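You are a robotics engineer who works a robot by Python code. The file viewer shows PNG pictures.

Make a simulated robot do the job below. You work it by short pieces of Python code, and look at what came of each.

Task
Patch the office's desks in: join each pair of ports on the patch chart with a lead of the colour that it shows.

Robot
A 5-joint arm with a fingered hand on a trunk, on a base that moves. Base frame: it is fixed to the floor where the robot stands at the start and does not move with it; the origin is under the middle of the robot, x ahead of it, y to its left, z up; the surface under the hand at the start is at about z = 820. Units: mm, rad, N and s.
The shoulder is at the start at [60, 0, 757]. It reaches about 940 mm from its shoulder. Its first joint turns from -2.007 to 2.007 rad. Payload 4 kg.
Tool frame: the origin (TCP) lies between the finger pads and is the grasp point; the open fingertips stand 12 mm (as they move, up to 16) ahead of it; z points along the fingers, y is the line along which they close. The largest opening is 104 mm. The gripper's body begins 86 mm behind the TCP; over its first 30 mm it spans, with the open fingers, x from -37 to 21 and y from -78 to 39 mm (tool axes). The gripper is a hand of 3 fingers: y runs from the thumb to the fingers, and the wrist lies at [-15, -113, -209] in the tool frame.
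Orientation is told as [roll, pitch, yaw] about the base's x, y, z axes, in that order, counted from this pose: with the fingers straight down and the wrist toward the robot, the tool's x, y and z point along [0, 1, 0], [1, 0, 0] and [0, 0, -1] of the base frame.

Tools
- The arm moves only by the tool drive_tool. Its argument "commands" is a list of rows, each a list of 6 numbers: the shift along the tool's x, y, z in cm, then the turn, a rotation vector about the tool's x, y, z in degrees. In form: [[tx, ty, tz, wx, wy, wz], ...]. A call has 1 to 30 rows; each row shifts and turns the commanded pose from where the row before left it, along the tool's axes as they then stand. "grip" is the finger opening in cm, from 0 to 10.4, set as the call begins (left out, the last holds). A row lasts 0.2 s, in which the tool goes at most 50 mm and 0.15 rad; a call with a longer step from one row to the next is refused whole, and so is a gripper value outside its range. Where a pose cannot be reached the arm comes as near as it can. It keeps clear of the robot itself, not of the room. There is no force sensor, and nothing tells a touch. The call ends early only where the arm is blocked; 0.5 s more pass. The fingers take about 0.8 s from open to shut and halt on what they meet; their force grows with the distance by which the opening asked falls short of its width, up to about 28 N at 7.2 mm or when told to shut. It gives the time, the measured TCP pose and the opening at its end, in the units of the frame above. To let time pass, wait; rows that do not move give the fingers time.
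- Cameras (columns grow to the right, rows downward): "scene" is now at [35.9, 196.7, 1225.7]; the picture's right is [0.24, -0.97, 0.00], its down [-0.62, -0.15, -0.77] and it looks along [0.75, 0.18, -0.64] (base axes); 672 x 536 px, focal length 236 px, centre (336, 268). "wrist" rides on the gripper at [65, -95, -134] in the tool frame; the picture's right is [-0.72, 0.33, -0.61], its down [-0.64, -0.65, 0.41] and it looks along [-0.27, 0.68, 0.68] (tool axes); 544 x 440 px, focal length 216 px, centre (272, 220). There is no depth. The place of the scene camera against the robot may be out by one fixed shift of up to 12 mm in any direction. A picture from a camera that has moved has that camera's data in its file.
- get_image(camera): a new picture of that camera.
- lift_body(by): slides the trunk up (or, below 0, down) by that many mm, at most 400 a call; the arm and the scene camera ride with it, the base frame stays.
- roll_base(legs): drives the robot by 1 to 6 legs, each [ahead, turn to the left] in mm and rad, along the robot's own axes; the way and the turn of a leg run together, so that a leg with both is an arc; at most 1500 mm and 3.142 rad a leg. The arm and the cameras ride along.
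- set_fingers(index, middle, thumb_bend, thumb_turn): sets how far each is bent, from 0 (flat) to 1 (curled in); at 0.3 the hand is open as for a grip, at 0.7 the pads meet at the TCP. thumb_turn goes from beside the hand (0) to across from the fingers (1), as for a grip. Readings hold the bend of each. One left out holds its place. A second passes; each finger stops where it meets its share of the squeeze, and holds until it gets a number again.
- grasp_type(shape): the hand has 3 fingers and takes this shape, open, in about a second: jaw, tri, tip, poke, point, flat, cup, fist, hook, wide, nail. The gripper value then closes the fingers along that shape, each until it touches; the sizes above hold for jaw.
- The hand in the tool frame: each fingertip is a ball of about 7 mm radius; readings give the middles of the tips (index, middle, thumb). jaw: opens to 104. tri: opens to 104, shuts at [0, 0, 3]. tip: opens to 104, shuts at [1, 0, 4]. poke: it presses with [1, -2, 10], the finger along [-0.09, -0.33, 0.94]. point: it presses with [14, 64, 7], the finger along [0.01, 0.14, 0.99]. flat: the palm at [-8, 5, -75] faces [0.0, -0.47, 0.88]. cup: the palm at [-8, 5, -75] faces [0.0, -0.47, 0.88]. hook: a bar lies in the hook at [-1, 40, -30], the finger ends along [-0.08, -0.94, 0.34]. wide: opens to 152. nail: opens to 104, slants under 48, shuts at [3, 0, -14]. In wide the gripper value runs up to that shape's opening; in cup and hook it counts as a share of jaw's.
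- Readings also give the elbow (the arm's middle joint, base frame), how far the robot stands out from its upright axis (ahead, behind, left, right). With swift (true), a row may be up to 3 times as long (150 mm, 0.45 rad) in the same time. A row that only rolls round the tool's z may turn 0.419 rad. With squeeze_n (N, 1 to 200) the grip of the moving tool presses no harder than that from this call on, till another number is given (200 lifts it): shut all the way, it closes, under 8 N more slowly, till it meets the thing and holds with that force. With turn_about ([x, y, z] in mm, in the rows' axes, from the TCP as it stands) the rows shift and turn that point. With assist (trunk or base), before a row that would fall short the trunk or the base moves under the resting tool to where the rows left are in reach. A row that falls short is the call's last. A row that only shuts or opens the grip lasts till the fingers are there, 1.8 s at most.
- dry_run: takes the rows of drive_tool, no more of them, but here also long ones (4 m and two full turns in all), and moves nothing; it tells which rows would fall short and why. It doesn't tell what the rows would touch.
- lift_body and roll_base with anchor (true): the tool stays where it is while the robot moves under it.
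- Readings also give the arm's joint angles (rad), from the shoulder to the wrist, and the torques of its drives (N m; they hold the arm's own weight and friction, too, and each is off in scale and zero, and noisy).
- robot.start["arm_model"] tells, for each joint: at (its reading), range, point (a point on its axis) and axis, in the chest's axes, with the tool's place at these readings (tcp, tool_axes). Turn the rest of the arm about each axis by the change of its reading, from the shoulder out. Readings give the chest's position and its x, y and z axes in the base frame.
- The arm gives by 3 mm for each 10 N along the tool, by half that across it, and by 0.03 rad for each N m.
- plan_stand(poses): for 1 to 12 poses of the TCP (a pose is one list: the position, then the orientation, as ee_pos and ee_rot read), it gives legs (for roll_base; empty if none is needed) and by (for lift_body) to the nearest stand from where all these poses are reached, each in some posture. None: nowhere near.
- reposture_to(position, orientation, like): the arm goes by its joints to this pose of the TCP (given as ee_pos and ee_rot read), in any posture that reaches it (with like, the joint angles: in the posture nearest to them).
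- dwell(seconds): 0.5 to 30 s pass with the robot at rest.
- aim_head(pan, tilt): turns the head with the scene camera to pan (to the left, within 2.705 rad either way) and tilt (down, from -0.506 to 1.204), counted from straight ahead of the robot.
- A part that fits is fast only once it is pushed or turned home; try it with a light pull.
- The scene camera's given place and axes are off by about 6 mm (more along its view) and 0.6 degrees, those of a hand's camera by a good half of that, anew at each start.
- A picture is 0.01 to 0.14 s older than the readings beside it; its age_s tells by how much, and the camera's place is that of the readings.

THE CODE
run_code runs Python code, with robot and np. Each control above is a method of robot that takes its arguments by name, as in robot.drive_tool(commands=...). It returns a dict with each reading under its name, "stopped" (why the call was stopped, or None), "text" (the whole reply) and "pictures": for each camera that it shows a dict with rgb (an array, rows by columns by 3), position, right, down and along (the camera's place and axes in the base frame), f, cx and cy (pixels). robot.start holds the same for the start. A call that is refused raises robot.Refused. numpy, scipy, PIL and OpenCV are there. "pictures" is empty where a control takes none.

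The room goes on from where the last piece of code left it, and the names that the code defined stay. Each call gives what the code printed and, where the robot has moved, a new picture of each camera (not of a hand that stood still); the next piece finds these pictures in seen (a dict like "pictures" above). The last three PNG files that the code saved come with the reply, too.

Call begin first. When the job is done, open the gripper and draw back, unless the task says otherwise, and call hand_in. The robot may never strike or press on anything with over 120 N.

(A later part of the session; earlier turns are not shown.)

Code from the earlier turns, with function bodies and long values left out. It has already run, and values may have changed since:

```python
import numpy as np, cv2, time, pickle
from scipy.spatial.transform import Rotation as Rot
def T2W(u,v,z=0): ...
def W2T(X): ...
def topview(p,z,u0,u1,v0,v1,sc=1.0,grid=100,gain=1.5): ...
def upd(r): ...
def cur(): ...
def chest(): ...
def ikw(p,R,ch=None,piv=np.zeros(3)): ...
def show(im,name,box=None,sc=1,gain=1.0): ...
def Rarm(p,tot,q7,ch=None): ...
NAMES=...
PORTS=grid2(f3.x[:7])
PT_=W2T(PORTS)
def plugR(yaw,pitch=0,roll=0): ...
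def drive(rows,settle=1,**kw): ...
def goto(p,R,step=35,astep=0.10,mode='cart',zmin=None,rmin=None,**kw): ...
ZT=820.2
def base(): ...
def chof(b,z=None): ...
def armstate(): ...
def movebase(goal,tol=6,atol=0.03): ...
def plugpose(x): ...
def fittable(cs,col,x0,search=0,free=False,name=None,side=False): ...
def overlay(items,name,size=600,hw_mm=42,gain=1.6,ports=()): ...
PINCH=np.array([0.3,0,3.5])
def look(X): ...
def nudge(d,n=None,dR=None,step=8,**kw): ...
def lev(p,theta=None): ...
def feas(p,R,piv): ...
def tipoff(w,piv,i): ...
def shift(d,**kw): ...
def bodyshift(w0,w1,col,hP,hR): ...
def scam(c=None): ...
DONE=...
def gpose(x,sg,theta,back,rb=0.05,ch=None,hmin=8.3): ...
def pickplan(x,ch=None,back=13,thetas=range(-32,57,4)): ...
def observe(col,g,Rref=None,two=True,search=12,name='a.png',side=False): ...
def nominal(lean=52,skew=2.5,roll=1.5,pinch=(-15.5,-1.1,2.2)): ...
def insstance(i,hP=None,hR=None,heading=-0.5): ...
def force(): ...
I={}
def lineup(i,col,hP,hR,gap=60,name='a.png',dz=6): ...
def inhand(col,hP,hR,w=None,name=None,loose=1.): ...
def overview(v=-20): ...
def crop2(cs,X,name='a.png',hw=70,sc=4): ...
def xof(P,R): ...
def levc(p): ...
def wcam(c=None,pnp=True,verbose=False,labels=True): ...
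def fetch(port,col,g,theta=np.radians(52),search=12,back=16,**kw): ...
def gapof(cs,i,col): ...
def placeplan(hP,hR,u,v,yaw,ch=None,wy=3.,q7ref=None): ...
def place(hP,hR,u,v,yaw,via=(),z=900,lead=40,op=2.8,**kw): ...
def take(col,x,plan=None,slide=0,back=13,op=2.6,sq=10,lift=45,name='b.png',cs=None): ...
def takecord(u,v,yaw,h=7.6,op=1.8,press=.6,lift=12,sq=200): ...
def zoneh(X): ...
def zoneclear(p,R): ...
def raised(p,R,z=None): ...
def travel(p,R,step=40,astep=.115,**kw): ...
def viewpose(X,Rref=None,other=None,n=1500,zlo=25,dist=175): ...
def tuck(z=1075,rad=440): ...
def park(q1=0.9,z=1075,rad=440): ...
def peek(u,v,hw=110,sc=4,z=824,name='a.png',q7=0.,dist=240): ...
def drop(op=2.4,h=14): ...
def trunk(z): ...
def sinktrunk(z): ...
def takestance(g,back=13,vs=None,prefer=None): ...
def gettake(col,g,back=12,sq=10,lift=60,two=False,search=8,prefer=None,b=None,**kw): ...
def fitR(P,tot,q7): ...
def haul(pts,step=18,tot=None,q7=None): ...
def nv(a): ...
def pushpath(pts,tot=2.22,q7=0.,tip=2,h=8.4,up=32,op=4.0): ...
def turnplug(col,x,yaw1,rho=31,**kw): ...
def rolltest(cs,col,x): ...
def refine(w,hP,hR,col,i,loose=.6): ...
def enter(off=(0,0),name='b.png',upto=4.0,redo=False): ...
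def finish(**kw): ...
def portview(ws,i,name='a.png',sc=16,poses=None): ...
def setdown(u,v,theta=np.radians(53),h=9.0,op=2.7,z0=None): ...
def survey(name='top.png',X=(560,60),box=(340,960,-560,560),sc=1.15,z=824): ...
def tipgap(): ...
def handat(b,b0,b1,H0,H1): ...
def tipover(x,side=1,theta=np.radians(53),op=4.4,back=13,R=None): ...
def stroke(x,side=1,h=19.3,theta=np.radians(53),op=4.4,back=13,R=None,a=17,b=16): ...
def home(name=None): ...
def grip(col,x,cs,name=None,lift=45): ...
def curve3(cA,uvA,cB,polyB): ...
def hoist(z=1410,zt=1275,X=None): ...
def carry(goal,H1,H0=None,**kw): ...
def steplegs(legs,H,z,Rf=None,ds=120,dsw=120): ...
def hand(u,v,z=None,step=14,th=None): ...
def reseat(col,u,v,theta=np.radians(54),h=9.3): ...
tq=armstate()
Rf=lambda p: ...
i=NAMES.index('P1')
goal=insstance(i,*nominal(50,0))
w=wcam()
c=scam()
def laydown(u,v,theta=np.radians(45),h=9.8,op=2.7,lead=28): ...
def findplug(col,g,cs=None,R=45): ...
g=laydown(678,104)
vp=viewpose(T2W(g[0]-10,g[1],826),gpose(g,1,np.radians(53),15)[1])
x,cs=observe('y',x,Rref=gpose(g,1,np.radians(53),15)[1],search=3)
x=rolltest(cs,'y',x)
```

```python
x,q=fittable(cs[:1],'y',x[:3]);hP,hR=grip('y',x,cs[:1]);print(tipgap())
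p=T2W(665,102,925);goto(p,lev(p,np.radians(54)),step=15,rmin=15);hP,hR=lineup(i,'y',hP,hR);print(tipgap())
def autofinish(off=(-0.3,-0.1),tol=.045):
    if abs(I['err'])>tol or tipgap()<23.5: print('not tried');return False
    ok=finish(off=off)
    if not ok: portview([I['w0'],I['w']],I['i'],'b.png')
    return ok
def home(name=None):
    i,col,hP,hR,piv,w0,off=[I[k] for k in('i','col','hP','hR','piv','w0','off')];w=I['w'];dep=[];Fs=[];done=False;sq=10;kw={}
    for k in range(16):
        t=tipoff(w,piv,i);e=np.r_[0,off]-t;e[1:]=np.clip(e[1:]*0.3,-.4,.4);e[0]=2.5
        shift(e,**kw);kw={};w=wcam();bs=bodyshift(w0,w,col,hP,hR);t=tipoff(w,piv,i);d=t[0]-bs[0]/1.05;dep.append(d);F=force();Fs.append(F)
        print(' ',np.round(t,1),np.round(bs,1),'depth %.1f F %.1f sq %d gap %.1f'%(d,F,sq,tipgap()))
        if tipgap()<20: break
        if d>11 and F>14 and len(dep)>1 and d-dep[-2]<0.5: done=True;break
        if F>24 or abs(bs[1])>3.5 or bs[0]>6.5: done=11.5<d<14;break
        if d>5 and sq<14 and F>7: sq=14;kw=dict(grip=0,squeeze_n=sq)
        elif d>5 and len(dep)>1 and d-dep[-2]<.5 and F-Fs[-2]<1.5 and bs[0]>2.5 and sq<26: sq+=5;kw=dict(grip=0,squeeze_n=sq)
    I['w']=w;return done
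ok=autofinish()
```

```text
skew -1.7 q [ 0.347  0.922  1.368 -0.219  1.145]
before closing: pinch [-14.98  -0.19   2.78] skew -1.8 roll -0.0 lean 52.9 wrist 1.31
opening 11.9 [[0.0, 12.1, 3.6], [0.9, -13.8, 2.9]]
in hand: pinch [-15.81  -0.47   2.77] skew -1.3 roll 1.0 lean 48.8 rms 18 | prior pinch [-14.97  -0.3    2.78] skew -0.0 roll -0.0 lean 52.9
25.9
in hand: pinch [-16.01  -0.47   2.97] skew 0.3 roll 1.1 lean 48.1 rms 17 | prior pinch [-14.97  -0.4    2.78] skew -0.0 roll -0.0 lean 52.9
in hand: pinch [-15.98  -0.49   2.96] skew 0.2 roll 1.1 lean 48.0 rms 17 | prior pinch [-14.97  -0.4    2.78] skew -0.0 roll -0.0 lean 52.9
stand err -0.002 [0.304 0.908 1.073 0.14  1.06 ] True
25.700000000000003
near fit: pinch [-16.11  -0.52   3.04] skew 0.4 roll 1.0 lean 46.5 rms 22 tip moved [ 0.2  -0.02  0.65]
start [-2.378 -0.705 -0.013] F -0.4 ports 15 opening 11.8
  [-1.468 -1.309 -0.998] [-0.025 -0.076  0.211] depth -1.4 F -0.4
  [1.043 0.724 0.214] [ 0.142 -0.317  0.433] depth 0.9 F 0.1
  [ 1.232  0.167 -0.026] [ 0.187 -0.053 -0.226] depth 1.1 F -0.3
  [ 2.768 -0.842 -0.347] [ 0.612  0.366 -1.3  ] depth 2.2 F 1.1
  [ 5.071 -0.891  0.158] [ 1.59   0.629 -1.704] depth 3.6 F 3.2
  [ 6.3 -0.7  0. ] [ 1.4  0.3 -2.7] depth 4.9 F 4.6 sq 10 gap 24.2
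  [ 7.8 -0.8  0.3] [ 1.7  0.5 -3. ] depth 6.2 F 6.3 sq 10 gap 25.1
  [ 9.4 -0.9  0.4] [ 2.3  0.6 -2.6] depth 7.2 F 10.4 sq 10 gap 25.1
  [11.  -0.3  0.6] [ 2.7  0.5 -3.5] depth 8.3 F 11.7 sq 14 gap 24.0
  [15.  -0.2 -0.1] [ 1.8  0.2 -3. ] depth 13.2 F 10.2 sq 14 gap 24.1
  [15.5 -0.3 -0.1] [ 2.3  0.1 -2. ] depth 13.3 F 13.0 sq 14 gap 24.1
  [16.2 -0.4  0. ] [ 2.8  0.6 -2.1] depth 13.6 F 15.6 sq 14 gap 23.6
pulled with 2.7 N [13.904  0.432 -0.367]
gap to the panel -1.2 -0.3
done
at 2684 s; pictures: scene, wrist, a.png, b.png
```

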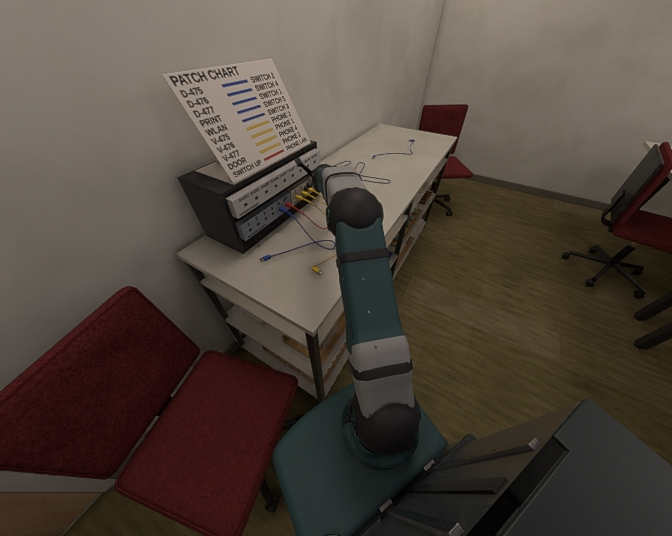

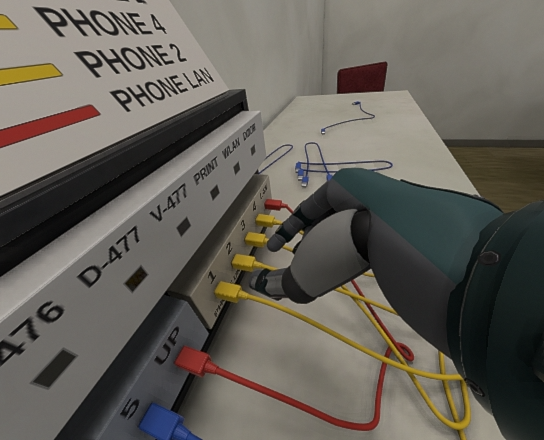

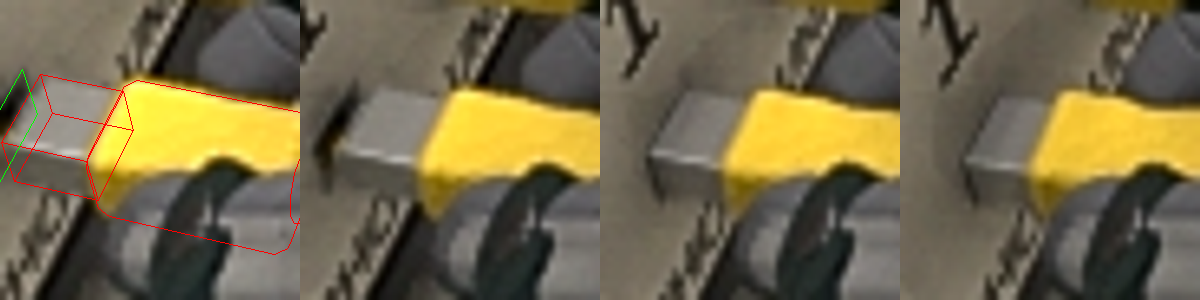

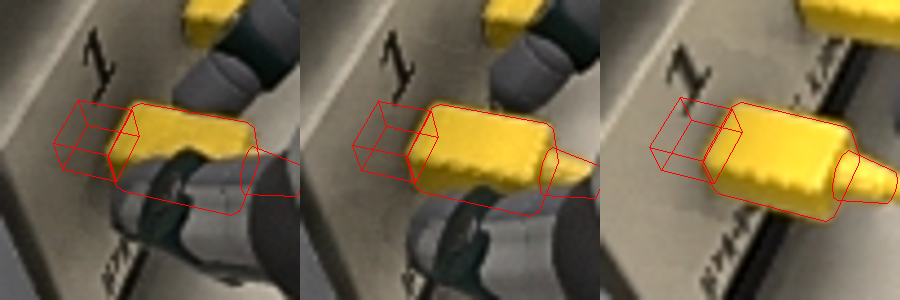

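```python
c=overview(40); print(DONE)
```

```text
{'P4': 'y', 'PLAN': 'r', 'S5': 'b', 'SUP': 'r', 'P3': 'y', 'P2': 'y', 'P1': 'y'}
at 2707 s; pictures: scene, wrist, top.png
```

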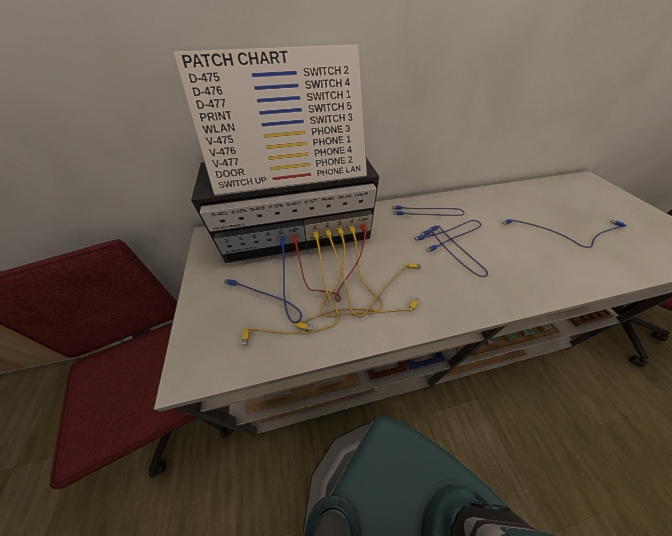

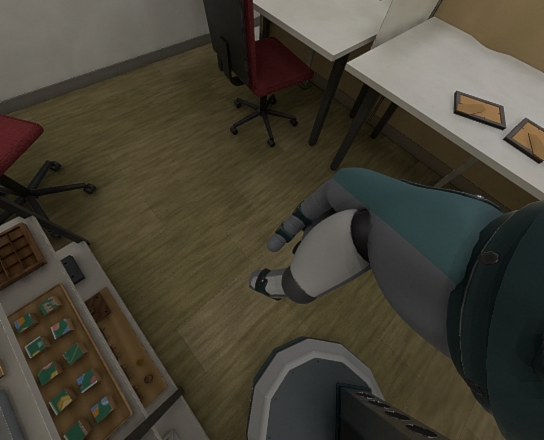

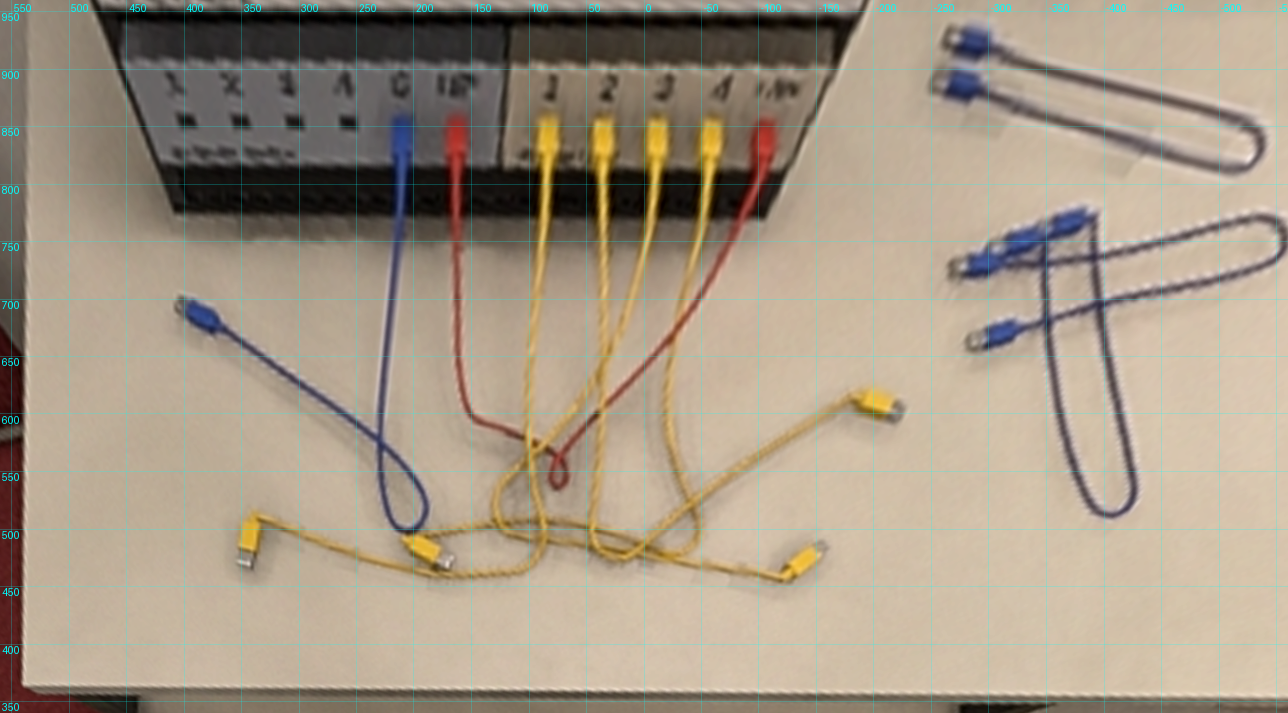

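```python
def orient(col,g,yaw1,tol=.22,maxstep=1.2,n=4,look_=True,**kw):
    x=np.r_[g[:3],0,0,0];ims=[]
    for k in range(n+1):
        X=T2W(*(x[:2]-15*nv(x[2])),826)
        if k or look_:
            vp=viewpose(X,Rarm(X+[0,0,40],2.3,0),dist=200);travel(*vp[:2]);w=wcam();x=findplug(col,x,[w],R=21)
            ims.append(overlay([(w,)+plugpose(x)],None,size=330,hw_mm=50));show(np.hstack(ims),'a.png')
        d=yaw1-x[2]
        if abs(d)<tol or k==n: break
        g1=turnplug(col,x,x[2]+np.clip(d*1.0+np.sign(d)*.15,-maxstep,maxstep),**kw);x=np.r_[g1[:2]-np.sign(d)*3*nv(g1[2]+np.pi/2),g1[2]-np.sign(d)*.15,0,0,0]
    return x
tuck();movebase(np.array([-10,-20,-0.5]));x=orient('y',[603,-213,np.radians(-110)],np.radians(5))
```

```text
found [ 602.258 -210.608] -109.04542700933374 [np.float64(0.14)]
tip at [ 585.163 -199.918  829.704] wrist 0.23
found [ 642.291 -200.002] -50.72557683200221 [np.float64(0.07)]
tip at [ 623.179 -209.298  830.36 ] wrist -0.09
found [ 669.561 -174.02 ] -41.25811188270381 [np.float64(0.06)]
tip at [ 653.126 -184.677  829.528] wrist 0.25
found [ 690.055 -147.973] -32.36227683579351 [np.float64(0.06)]
tip at [ 674.144 -162.988  831.014] wrist 0.15
found [ 707.612 -123.73 ] -22.51717457633382 [np.float64(0.07)]
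at 2759 s; pictures: scene, wrist, b.png, a.png
```

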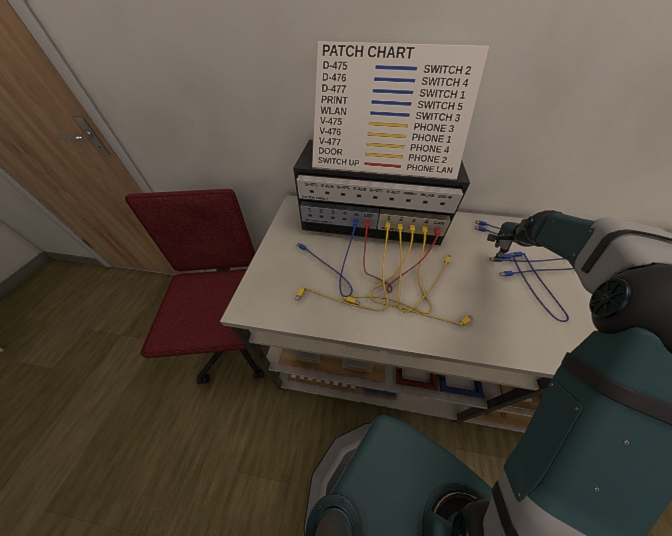

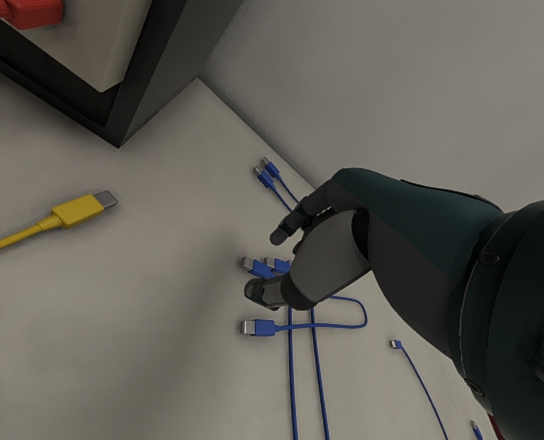

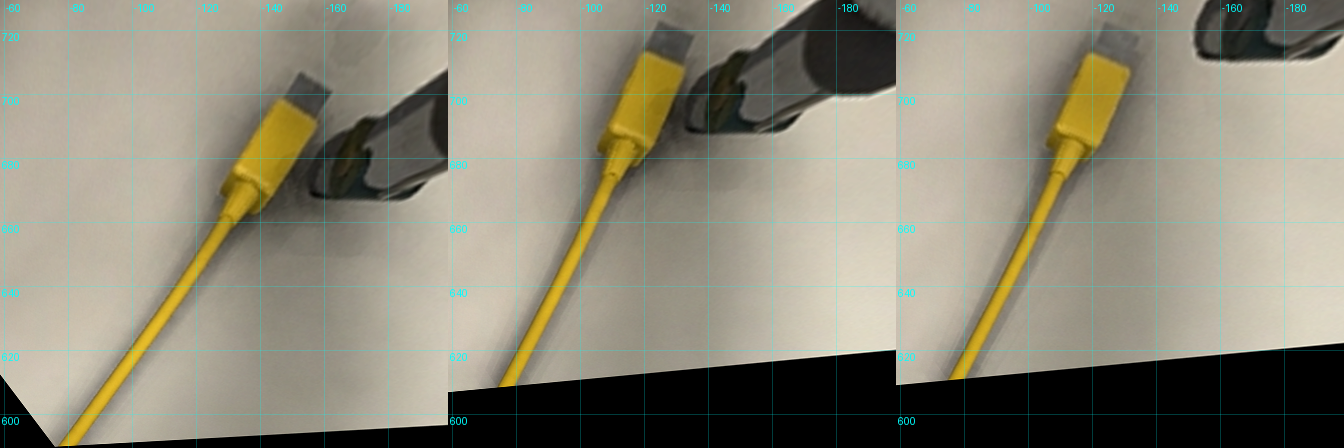

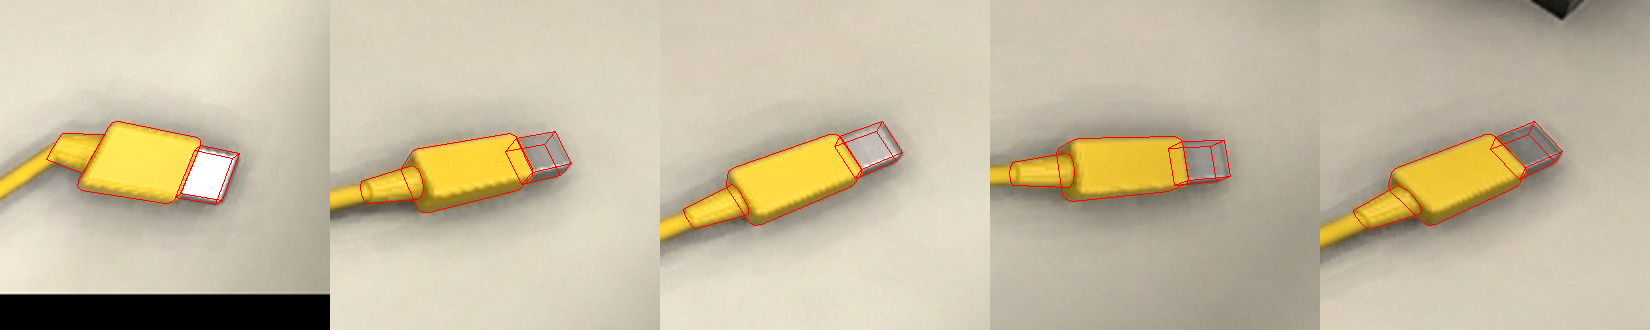

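```python
w,w2=pushpath([(607,-56),(596,-110),(590,-165),(590,-195)],h=9.3);w=peek(630,-140,hw=140,sc=2.6)
```

```text
tip at [607.094 -56.342 830.045] wrist 0.25
at 2777 s; pictures: scene, wrist, a.png
```

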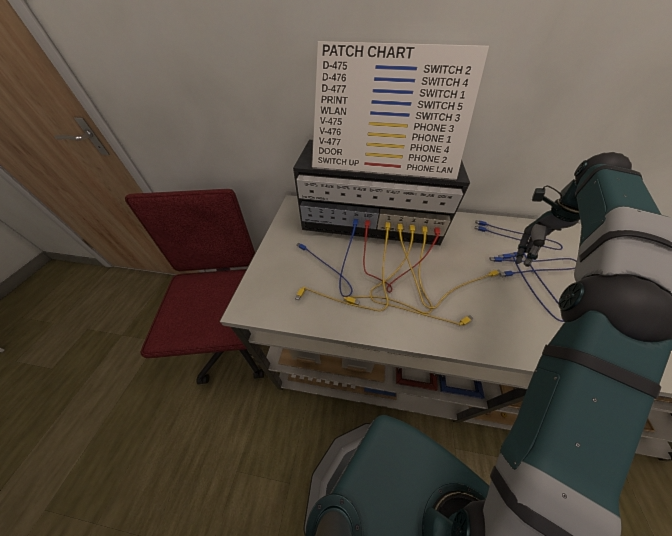

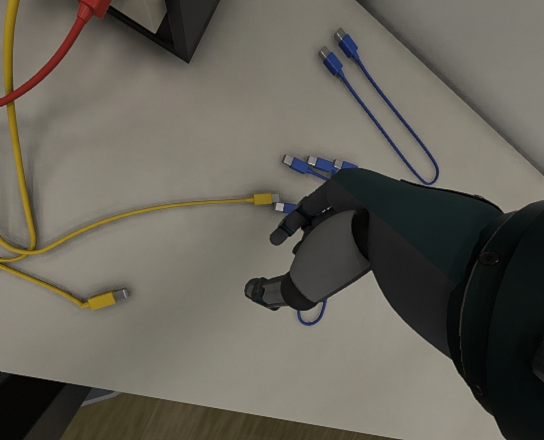

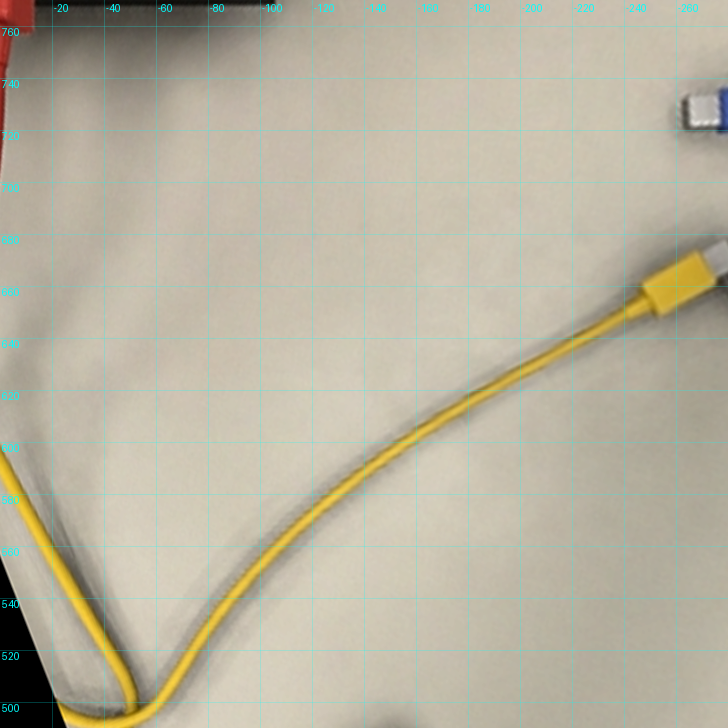

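```python
g=np.array([667,-272,np.radians(-61),0,0,0]);P0,Rp=plugpose(g)
for b in ([50,-330,0],[50,-420,0],[50,-520,0],[50,-620,0]):
    for zt in(975,1100):
        ch=chof(np.array(b,float),zt);pl=pickplan(g,ch,back=12)
        if pl is None: print(b,None);continue
        p,R,sk=gpose(g,pl[1],pl[2],12,0.,ch);hP_=R.T@(P0-p);hR_=R.T@Rp;out=[]
        for yaw in(10,40,70):
            try: r=placeplan(hP_,hR_,590,-230,np.radians(yaw),ch,wy=1.5,q7ref=ikw(p,R,ch)[0][4]);out.append((round(r[0],2),{k:float(v) for k,v in r[3].items()}))
            except ValueError: out.append(None)
        print(b,zt,np.degrees(pl[2:]).round());[print('   ',o) for o in out]
```

```text
[50, -330, 0] 975 [-16.  -3.]
    (np.float64(1.23), {'yaw': -6.0, 'pitch': 29.0, 'roll': 23.0, 'drop': 0.0, 'tot': 2.35, 'q7': -1.4})
    (np.float64(0.83), {'yaw': 42.0, 'pitch': -38.0, 'roll': 26.0, 'drop': 0.0, 'tot': 3.6, 'q7': -2.1})
    (np.float64(0.45), {'yaw': 71.0, 'pitch': -34.0, 'roll': 11.0, 'drop': 0.0, 'tot': 3.7, 'q7': -2.5})
[50, -330, 0] 1100 [-16.  -3.]
    (np.float64(1.23), {'yaw': -6.0, 'pitch': 29.0, 'roll': 23.0, 'drop': 0.0, 'tot': 2.35, 'q7': -1.4})
    (np.float64(0.83), {'yaw': 42.0, 'pitch': -38.0, 'roll': 26.0, 'drop': 0.0, 'tot': 3.6, 'q7': -2.1})
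    (np.float64(0.45), {'yaw': 71.0, 'pitch': -34.0, 'roll': 11.0, 'drop': 0.0, 'tot': 3.7, 'q7': -2.5})
[50, -420, 0] 975 [-12.   1.]
    (np.float64(1.06), {'yaw': 5.0, 'pitch': 33.0, 'roll': 25.0, 'drop': 0.2, 'tot': 2.4, 'q7': -1.45})
    (np.float64(0.92), {'yaw': 40.0, 'pitch': -39.0, 'roll': 29.0, 'drop': 0.0, 'tot': 3.7, 'q7': -1.95})
    (np.float64(0.5), {'yaw': 71.0, 'pitch': -32.0, 'roll': 15.0, 'drop': 0.0, 'tot': 3.7, 'q7': -2.4})
[50, -420, 0] 1100 [-12.   1.]
    (np.float64(1.06), {'yaw': 5.0, 'pitch': 33.0, 'roll': 25.0, 'drop': 0.2, 'tot': 2.4, 'q7': -1.45})
    (np.float64(0.92), {'yaw': 40.0, 'pitch': -39.0, 'roll': 29.0, 'drop': 0.0, 'tot': 3.7, 'q7': -1.95})
    (np.float64(0.5), {'yaw': 71.0, 'pitch': -32.0, 'roll': 15.0, 'drop': 0.0, 'tot': 3.7, 'q7': -2.4})
[50, -520, 0] 975 [-4.  0.]
    (np.float64(0.87), {'yaw': 9.0, 'pitch': 31.0, 'roll': 23.0, 'drop': 0.0, 'tot': 2.5, 'q7': -1.25})
    (np.float64(1.04), {'yaw': 42.0, 'pitch': -32.0, 'roll': 33.0, 'drop': 0.0, 'tot': 3.65, 'q7': -1.75})
    (np.float64(0.57), {'yaw': 71.0, 'pitch': -27.0, 'roll': 20.0, 'drop': 0.0, 'tot': 3.65, 'q7': -2.2})
[50, -520, 0] 1100 [-4.  0.]
    (np.float64(0.87), {'yaw': 9.0, 'pitch': 31.0, 'roll': 23.0, 'drop': 0.0, 'tot': 2.5, 'q7': -1.25})
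    (np.float64(1.04), {'yaw': 42.0, 'pitch': -32.0, 'roll': 33.0, 'drop': 0.0, 'tot': 3.65, 'q7': -1.75})
    (np.float64(0.53), {'yaw': 70.0, 'pitch': -32.0, 'roll': 17.0, 'drop': 0.0, 'tot': 3.75, 'q7': -2.15})
[50, -620, 0] 975 [ 4. -3.]
    (np.float64(0.78), {'yaw': 9.0, 'pitch': 28.0, 'roll': 21.0, 'drop': 0.0, 'tot': 2.6, 'q7': -1.0})
    (np.float64(1.35), {'yaw': 39.0, 'pitch': 1.0, 'roll': 37.0, 'drop': 10.5, 'tot': 3.15, 'q7': -1.45})
    (np.float64(0.93), {'yaw': 72.0, 'pitch': -14.0, 'roll': 28.0, 'drop': 5.4, 'tot': 3.45, 'q7': -2.0})
[50, -620, 0] 1100 [ 4. -3.]
    (np.float64(0.78), {'yaw': 9.0, 'pitch': 28.0, 'roll': 21.0, 'drop': 0.0, 'tot': 2.6, 'q7': -1.0})
    (np.float64(1.34), {'yaw': 42.0, 'pitch': -16.0, 'roll': 37.0, 'drop': 6.7, 'tot': 3.45, 'q7': -1.5})
    (np.float64(0.86), {'yaw': 72.0, 'pitch': -16.0, 'roll': 27.0, 'drop': 4.1, 'tot': 3.5, 'q7': -2.0})
at 2777 s; pictures: none, as the robot has not moved
```

```python
hP,hR=gettake('y',g,back=12,b=np.array([50,-660,0.]),search=8,lift=40);assert tipgap()>23
p=T2W(590,-215,875);goto(p,Rarm(p,2.75,-1.2),step=14,astep=.08);w1=wcam();goto(p,Rarm(p,3.15,-1.9),step=14,astep=.08);w2=wcam()
for w in(w1,w2): n=W2T((w['tR']@hR)[:,0]);print(np.degrees(np.arctan2(n[1],n[0])),np.degrees(np.arcsin(n[2])))
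show(np.hstack([w['rgb'][130:380,120:370] for w in(w1,w2)]),'c.png',sc=2,gain=1.4);print(tipgap())
```

```text
stand [  50. -660.    0.]
plug [ 667.5 -271.6] yaw -59.8 lift 0.0 pitch 0.0 roll 0.0 rms 0.07
take sg -1 lean 4 skew -1
off [-0.748  0.161  0.259] wrist 0.22
opening 14.7
opening 14.7
25.034987632786404 24.16537950031873
67.55917681929763 2.4412047641937185
25.200000000000003
at 2811 s; pictures: scene, wrist, a.png, b.png, c.png
```

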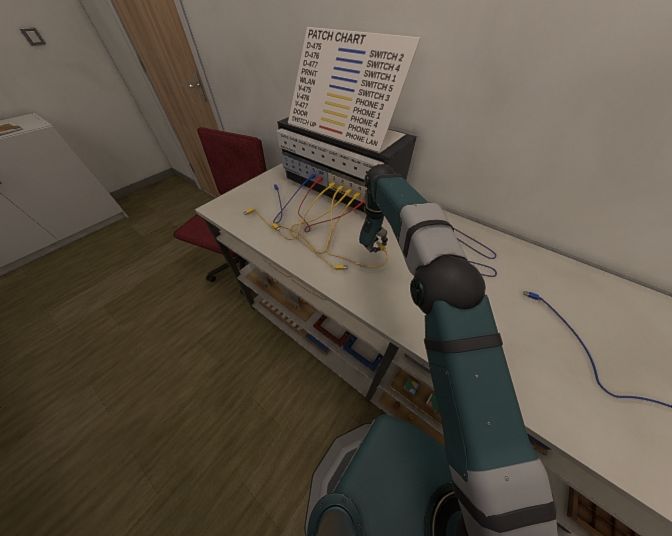

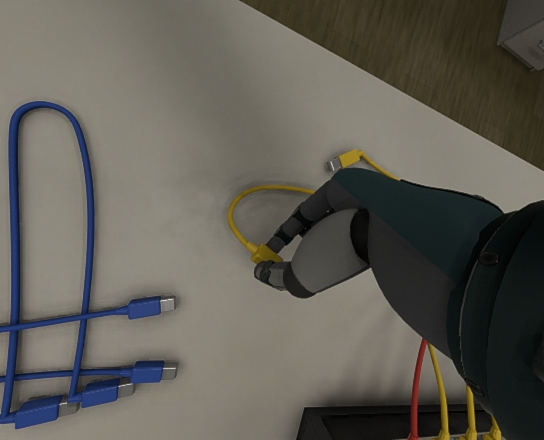

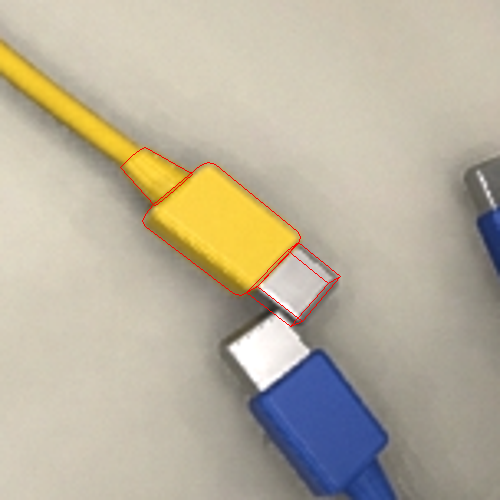

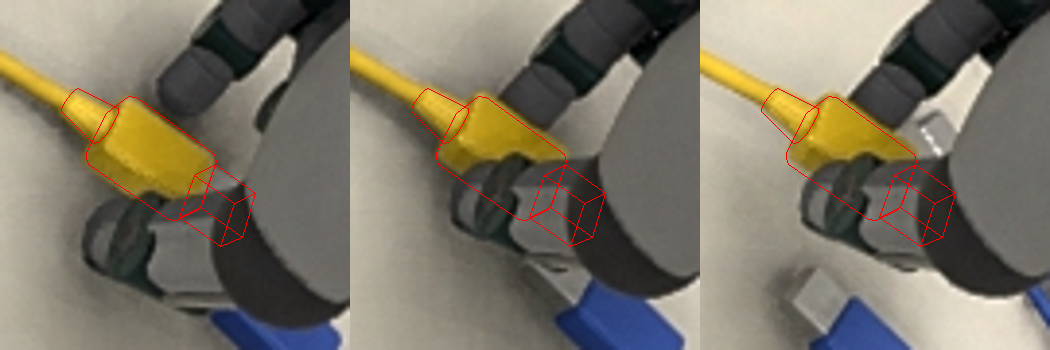

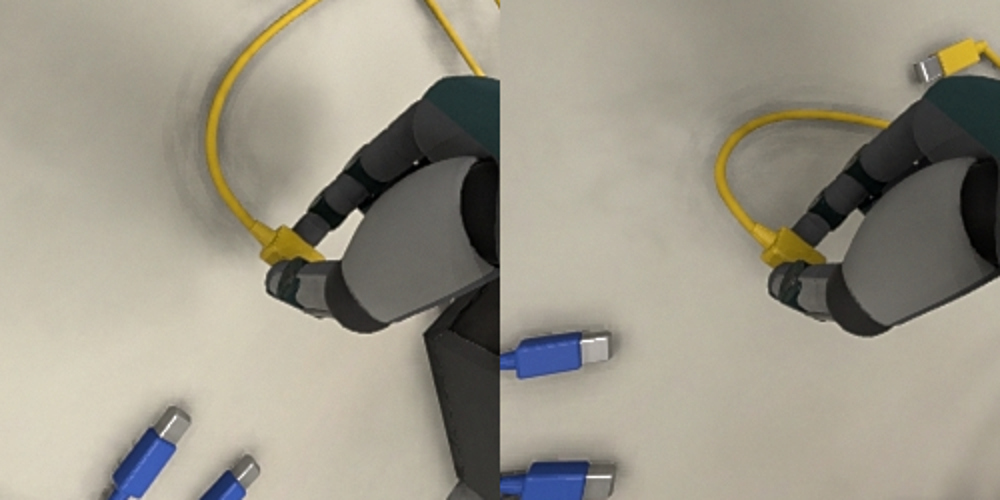

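```python
ws=[]
for uv in((585,-255),(575,-295)):
    p=T2W(*uv,868);goto(p,Rarm(p,3.15,-1.9),step=10,astep=.08);ws.append(wcam())
upd(robot.dwell(seconds=2));ws.append(wcam())
show(np.hstack([w['rgb'][130:380,120:370] for w in ws]),'c.png',sc=2,gain=1.4);print(tipgap());look(T2W(560,-150,820))
```

```text
25.200000000000003
at 2817 s; pictures: scene, wrist, c.png
```

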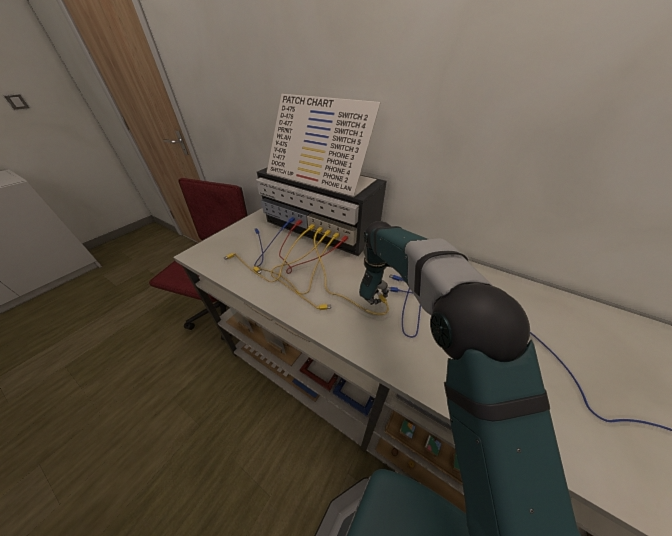

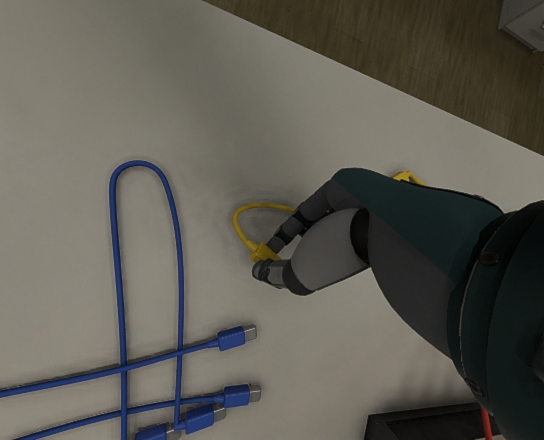

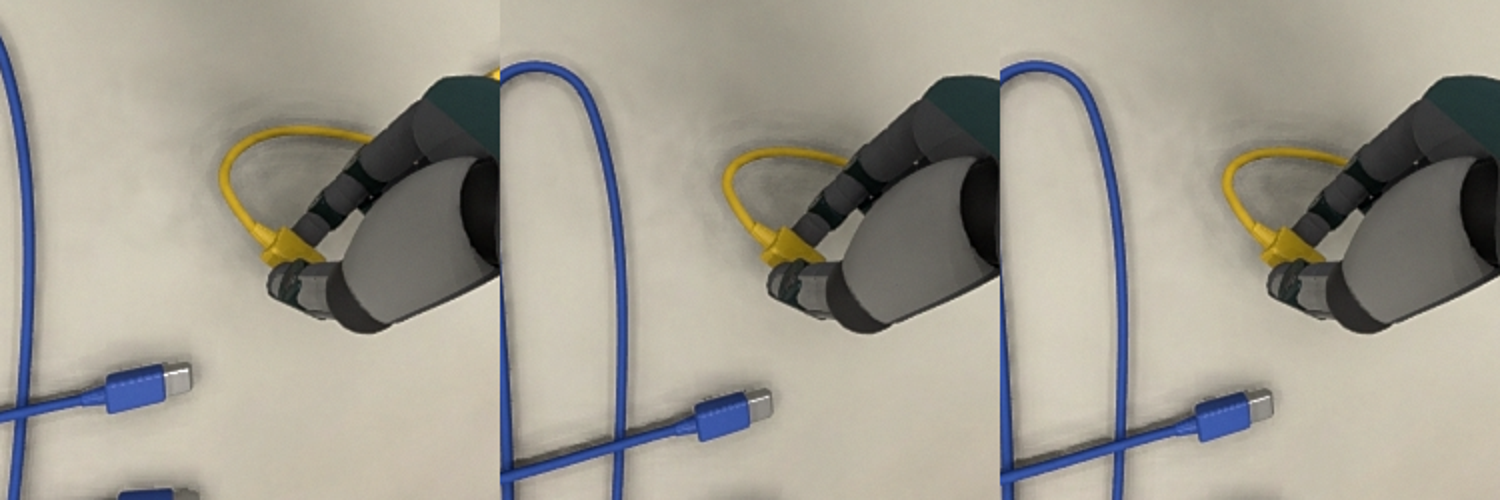

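```python
p=T2W(585,-225,868);goto(p,Rarm(p,2.75,-1.2),step=12,astep=.08)
place(hP,hR,600,-215,np.radians(12),z=868,lead=10,wy=2.5);w=peek(580,-190,hw=120,sc=3)
```

```text
lay down {'yaw': 11, 'pitch': 33, 'roll': 20, 'drop': 0, 'tot': np.float64(2.55), 'q7': np.float64(-1.05)}
at 2831 s; pictures: scene, wrist, a.png
```

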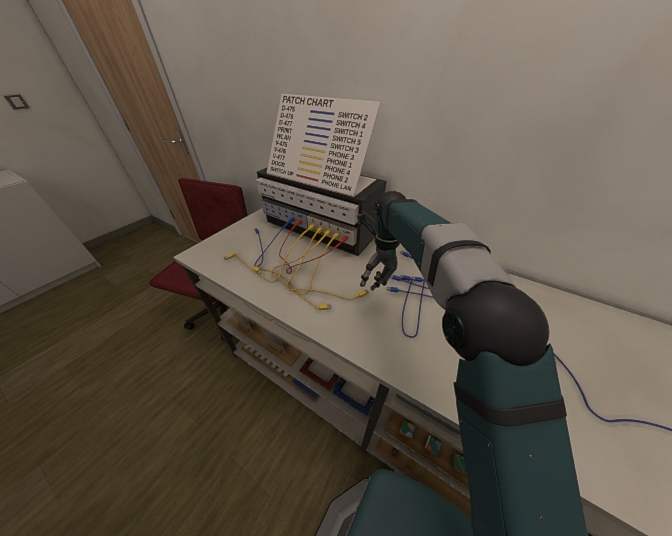

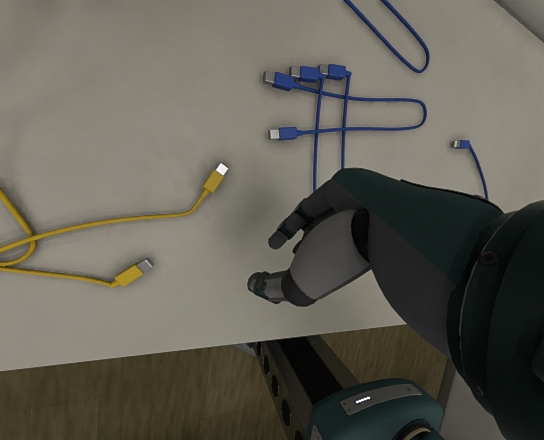

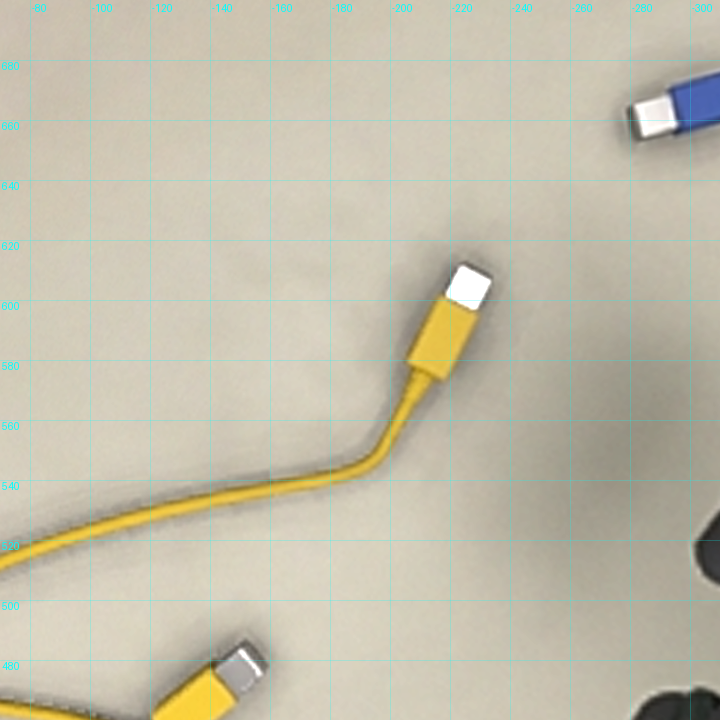

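```python
tuck();movebase(np.array([0,0,-0.5]));x=orient('y',[598,-223,np.radians(-28)],np.radians(8),tol=.17,n=3)
```

```text
found [ 599.469 -223.497] -27.68113971297969 [np.float64(0.06)]
tip at [ 585.763 -239.446  829.541] wrist -0.02
found [ 611.593 -201.374] -16.96324399929309 [np.float64(0.06)]
tip at [ 601.709 -220.147  829.167] wrist 0.17
found [ 617.247 -183.675] -12.393714468307397 [np.float64(0.1)]
tip at [ 608.152 -202.168  829.773] wrist 0.20
found [ 623.153 -169.446] -9.482457277546862 [np.float64(0.07)]
at 2874 s; pictures: scene, wrist, b.png, a.png
```

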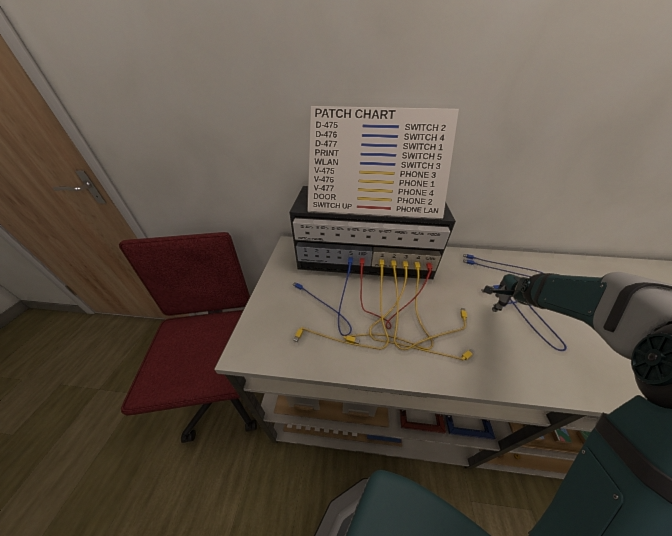

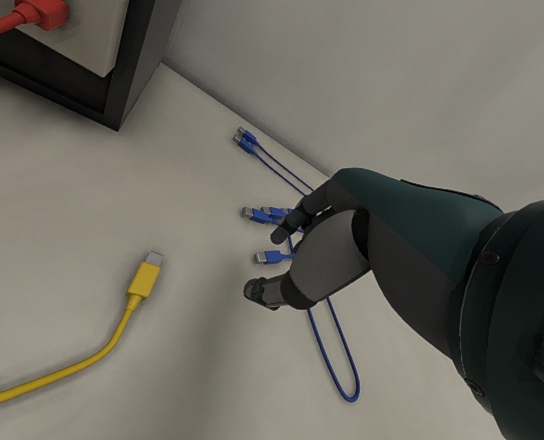

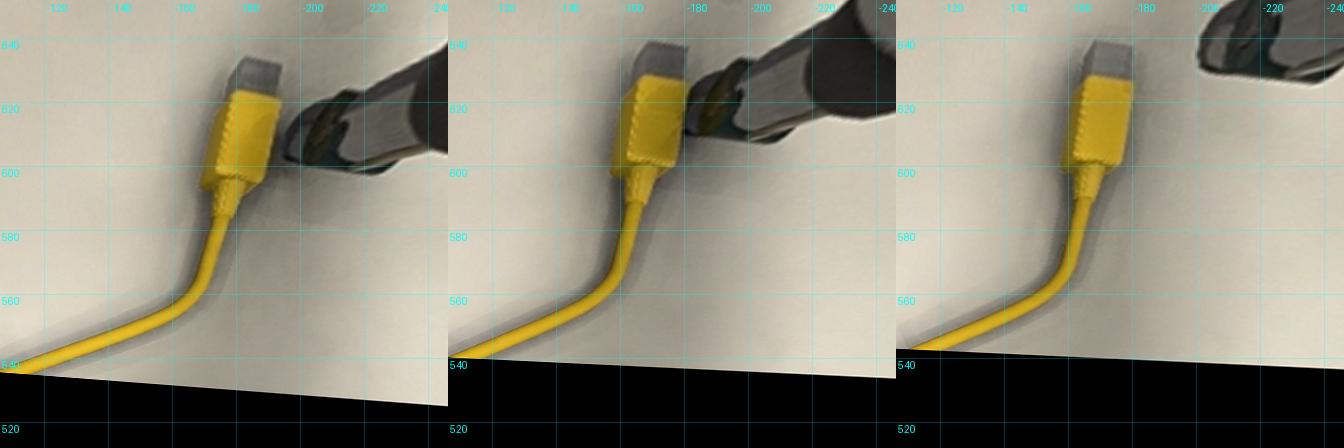

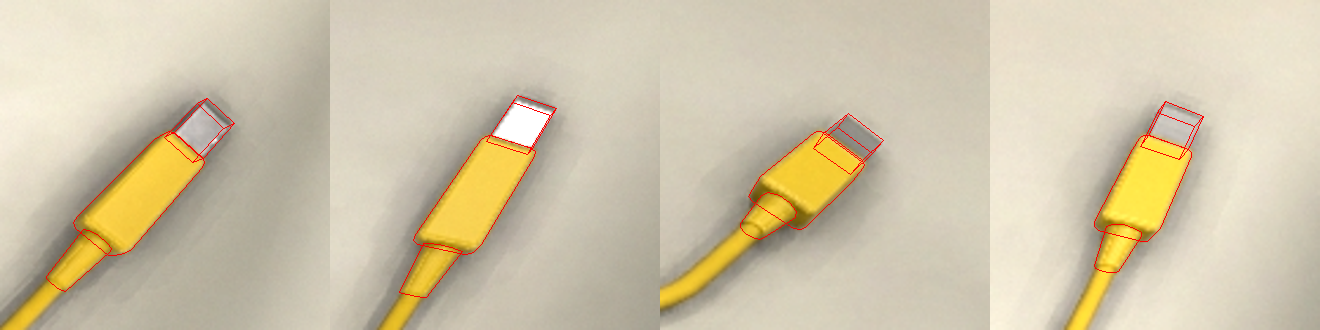

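```python
i=NAMES.index('DOOR');goal=insstance(i,*nominal(49,0));print(goal);tuck();movebase(goal)
def sight(col,x,search=6,two=True):
    x,cs=observe(col,x,Rref=gpose(x,1,np.radians(53),15)[1],search=search,two=two);x1,q=fittable(cs,col,x,free=two);sk=gpose(x,1,np.radians(53),15,0.)[2]
    print('skew %.1f'%np.degrees(sk));assert q<.19 and abs(x[5])<.3 and abs(sk)<.16;return x,cs
x,cs=sight('y',x);hP,hR=grip('y',x,cs)
def upto(i,col,hP,hR,via=()):
    X=W2T(cur()[0]);hand(X[0],X[1],max(X[2],900),step=20,th=65);trunk(1070)
    for a in via: hand(*a,step=22,th=70)
    hand(655,PT_[i][1]+5,1025,step=22,th=58);hP,hR,w=inhand(col,hP,hR);hP,hR=lineup(i,col,hP,hR,gap=50);print(tipgap());return hP,hR
hP,hR=upto(i,'y',hP,hR);ok=autofinish()
```

```text
[ 60.    542.072  -0.5  ]
plug [ 623.4 -170.1] yaw -9.2 lift 1.5 pitch 1.6 roll -5.3 rms 0.10
skew -3.4
skew -3.4 q [ 0.492  1.072  1.12  -0.208  1.097]
before closing: pinch [-15.18   0.14   3.24] skew -3.3 roll -0.2 lean 53.4 wrist 1.25
opening 13.7 [[1.1, 11.7, 4.0], [2.0, -14.0, 2.8]]
in hand: pinch [-15.    -0.47   2.78] skew -2.0 roll 1.9 lean 50.2 rms 15 | prior pinch [-15.15  -0.61   3.24] skew -0.6 roll -0.2 lean 53.4
in hand: pinch [-15.24  -0.3    2.86] skew -1.8 roll 2.4 lean 46.1 rms 17 | prior pinch [-15.15  -0.61   3.24] skew -0.6 roll -0.2 lean 53.4
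in hand: pinch [-15.18  -0.43   2.87] skew -1.9 roll 2.1 lean 42.2 rms 16 | prior pinch [-15.15  -0.61   3.24] skew -0.6 roll -0.2 lean 53.4
in hand: pinch [-15.21  -0.43   2.88] skew -1.9 roll 1.8 lean 41.7 rms 15 | prior pinch [-15.15  -0.61   3.24] skew -0.6 roll -0.2 lean 53.4
stand err -0.077 [0.294 0.931 0.993 0.264 1.006] True
25.7
not tried
at 2913 s; pictures: scene, wrist, b.png, a.png
```

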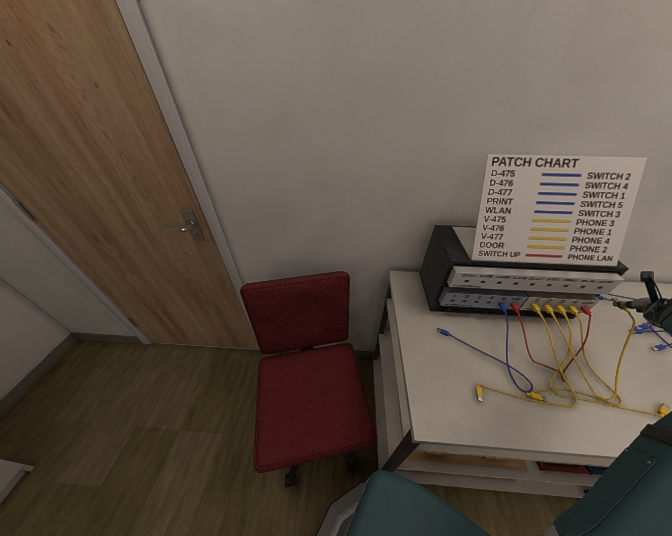

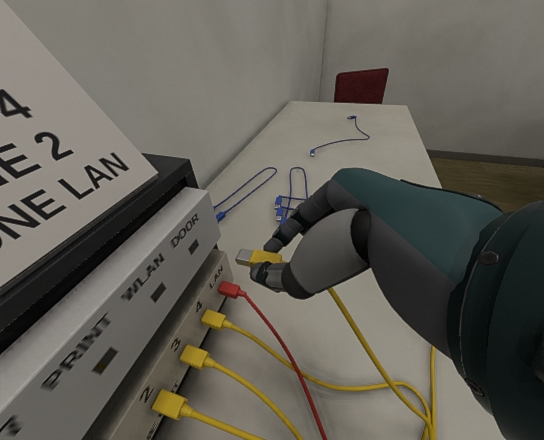

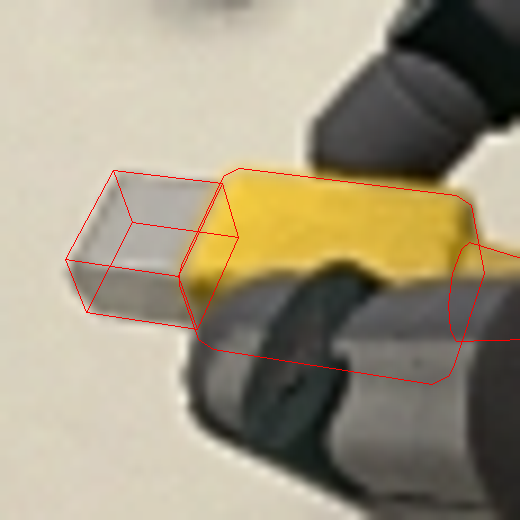

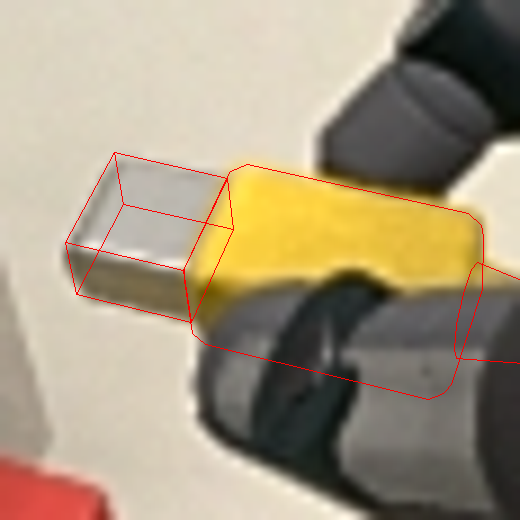

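```python
PITCH=[0.]
def insertpose(i,hP,hR,gap):
    R=plugR(0,PITCH[0])@hR.T; return PORTS[i]-T2W(gap,0,0)-R@(hP+12*hR[:,0]),R
def choosepitch(i,hP,hR):
    piv=hP+12*hR[:,0];best=None
    for a in np.radians(np.arange(-2.5,4.6,.5)):
        PITCH[0]=a;q,ok,Rf,err=ikw(*insertpose(i,hP,hR,-6),None,piv);e=np.degrees(Rot.from_matrix(plugR(0).T@Rf@hR).as_rotvec());c=(e[0]/3)**2+((e[1]+.7)/4.5)**2+(e[2]/2.5)**2
        if ok and (best is None or c<best[0]): best=(c,a,err,e)
    PITCH[0]=best[1];return best
def lineup(i,col,hP,hR,gap=55,name='a.png',dz=6,n=2):
    for k in range(n):
        choosepitch(i,hP,hR);piv=hP+12*hR[:,0]
        R=feas(*insertpose(i,hP,hR,0),piv)[1];p=PORTS[i]+T2W(-gap,0,dz)-R@piv;p,R,_=feas(p,R,piv)
        goto(p,R,step=20,rmin=10);l0=hR;hP,hR,w=inhand(col,hP,hR,name=name)
        if Rot.from_matrix(l0.T@hR).magnitude()<.035: break
    piv=hP+12*hR[:,0];c,a,err,e=choosepitch(i,hP,hR);print('misfit %.2f roll,pitch(down),yaw'%c,np.round(e,1),ikw(*insertpose(i,hP,hR,-18),None,piv)[:2])
    I.update(i=i,col=col,hP=hP,hR=hR,piv=piv,wref=w,err=err,misfit=c);return hP,hR
_insstance=insstance
def insstance(*a,**k): PITCH[0]=0.;return _insstance(*a,**k)
def autofinish(off=(-0.3,-0.1),tol=3.):
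    if I['misfit']>tol or tipgap()<23.5: print('not tried');return False
    ok=finish(off=off)
    if not ok: portview([I['w0'],I['w']],I['i'],'b.png')
    return ok
hP,hR=lineup(i,'y',hP,hR,gap=40);ok=autofinish()
```

```text
in hand: pinch [-15.25  -0.4    2.93] skew -1.6 roll 1.6 lean 41.2 rms 16 | prior pinch [-15.15  -0.61   3.24] skew -0.6 roll -0.2 lean 53.4
misfit 1.80 roll,pitch(down),yaw [ 1.3 -4.2  2.5] (array([0.284, 0.957, 0.966, 0.24 , 1.036]), True)
near fit: pinch [-15.1   -0.34   2.9 ] skew -1.0 roll 1.8 lean 41.4 rms 18 tip moved [-0.14 -0.33 -0.1 ]
start [-2.584 -0.221  0.126] F -0.1 ports 8 opening 13.7
  [-1.04  -0.105 -0.632] [ 0.023 -0.255  0.525] depth -1.1 F -0.1
  [ 0.054  0.036 -0.019] [ 0.081 -0.223  0.454] depth -0.0 F 0.0
  [ 1.8    0.031 -0.262] [ 0.438 -0.101  0.34 ] depth 1.4 F 1.1
  [ 3.265 -0.204  0.829] [ 1.088  0.804 -2.05 ] depth 2.2 F 2.4
  [3.88  0.089 0.266] [ 0.99   0.383 -2.304] depth 2.9 F 3.0
  [ 6.059 -0.597 -0.021] [ 1.094  0.55  -2.608] depth 5.0 F 3.1
  [ 8.  -0.4  0.3] [ 1.6  0.2 -1.9] depth 6.5 F 5.6 sq 10 gap 24.1
  [ 9.7 -0.8  0.9] [ 2.3  0.7 -2.3] depth 7.6 F 8.3 sq 10 gap 24.1
  [10.8 -0.2  0.7] [ 2.5  0.1 -2.5] depth 8.4 F 12.1 sq 14 gap 23.7
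  [14.2 -0.2  0.8] [ 1.5 -0.  -3. ] depth 12.7 F 9.6 sq 14 gap 23.5
  [14.9 -0.3  1.1] [ 1.8 -0.  -2.4] depth 13.2 F 12.5 sq 14 gap 23.6
  [16.1 -0.1  1.3] [ 3.1  0.  -1.6] depth 13.2 F 14.2 sq 14 gap 23.7
pulled with 3.1 N [14.26   0.37  -0.119]
gap to the panel -1.0 -0.0
done
at 2935 s; pictures: scene, wrist, a.png, b.png
```

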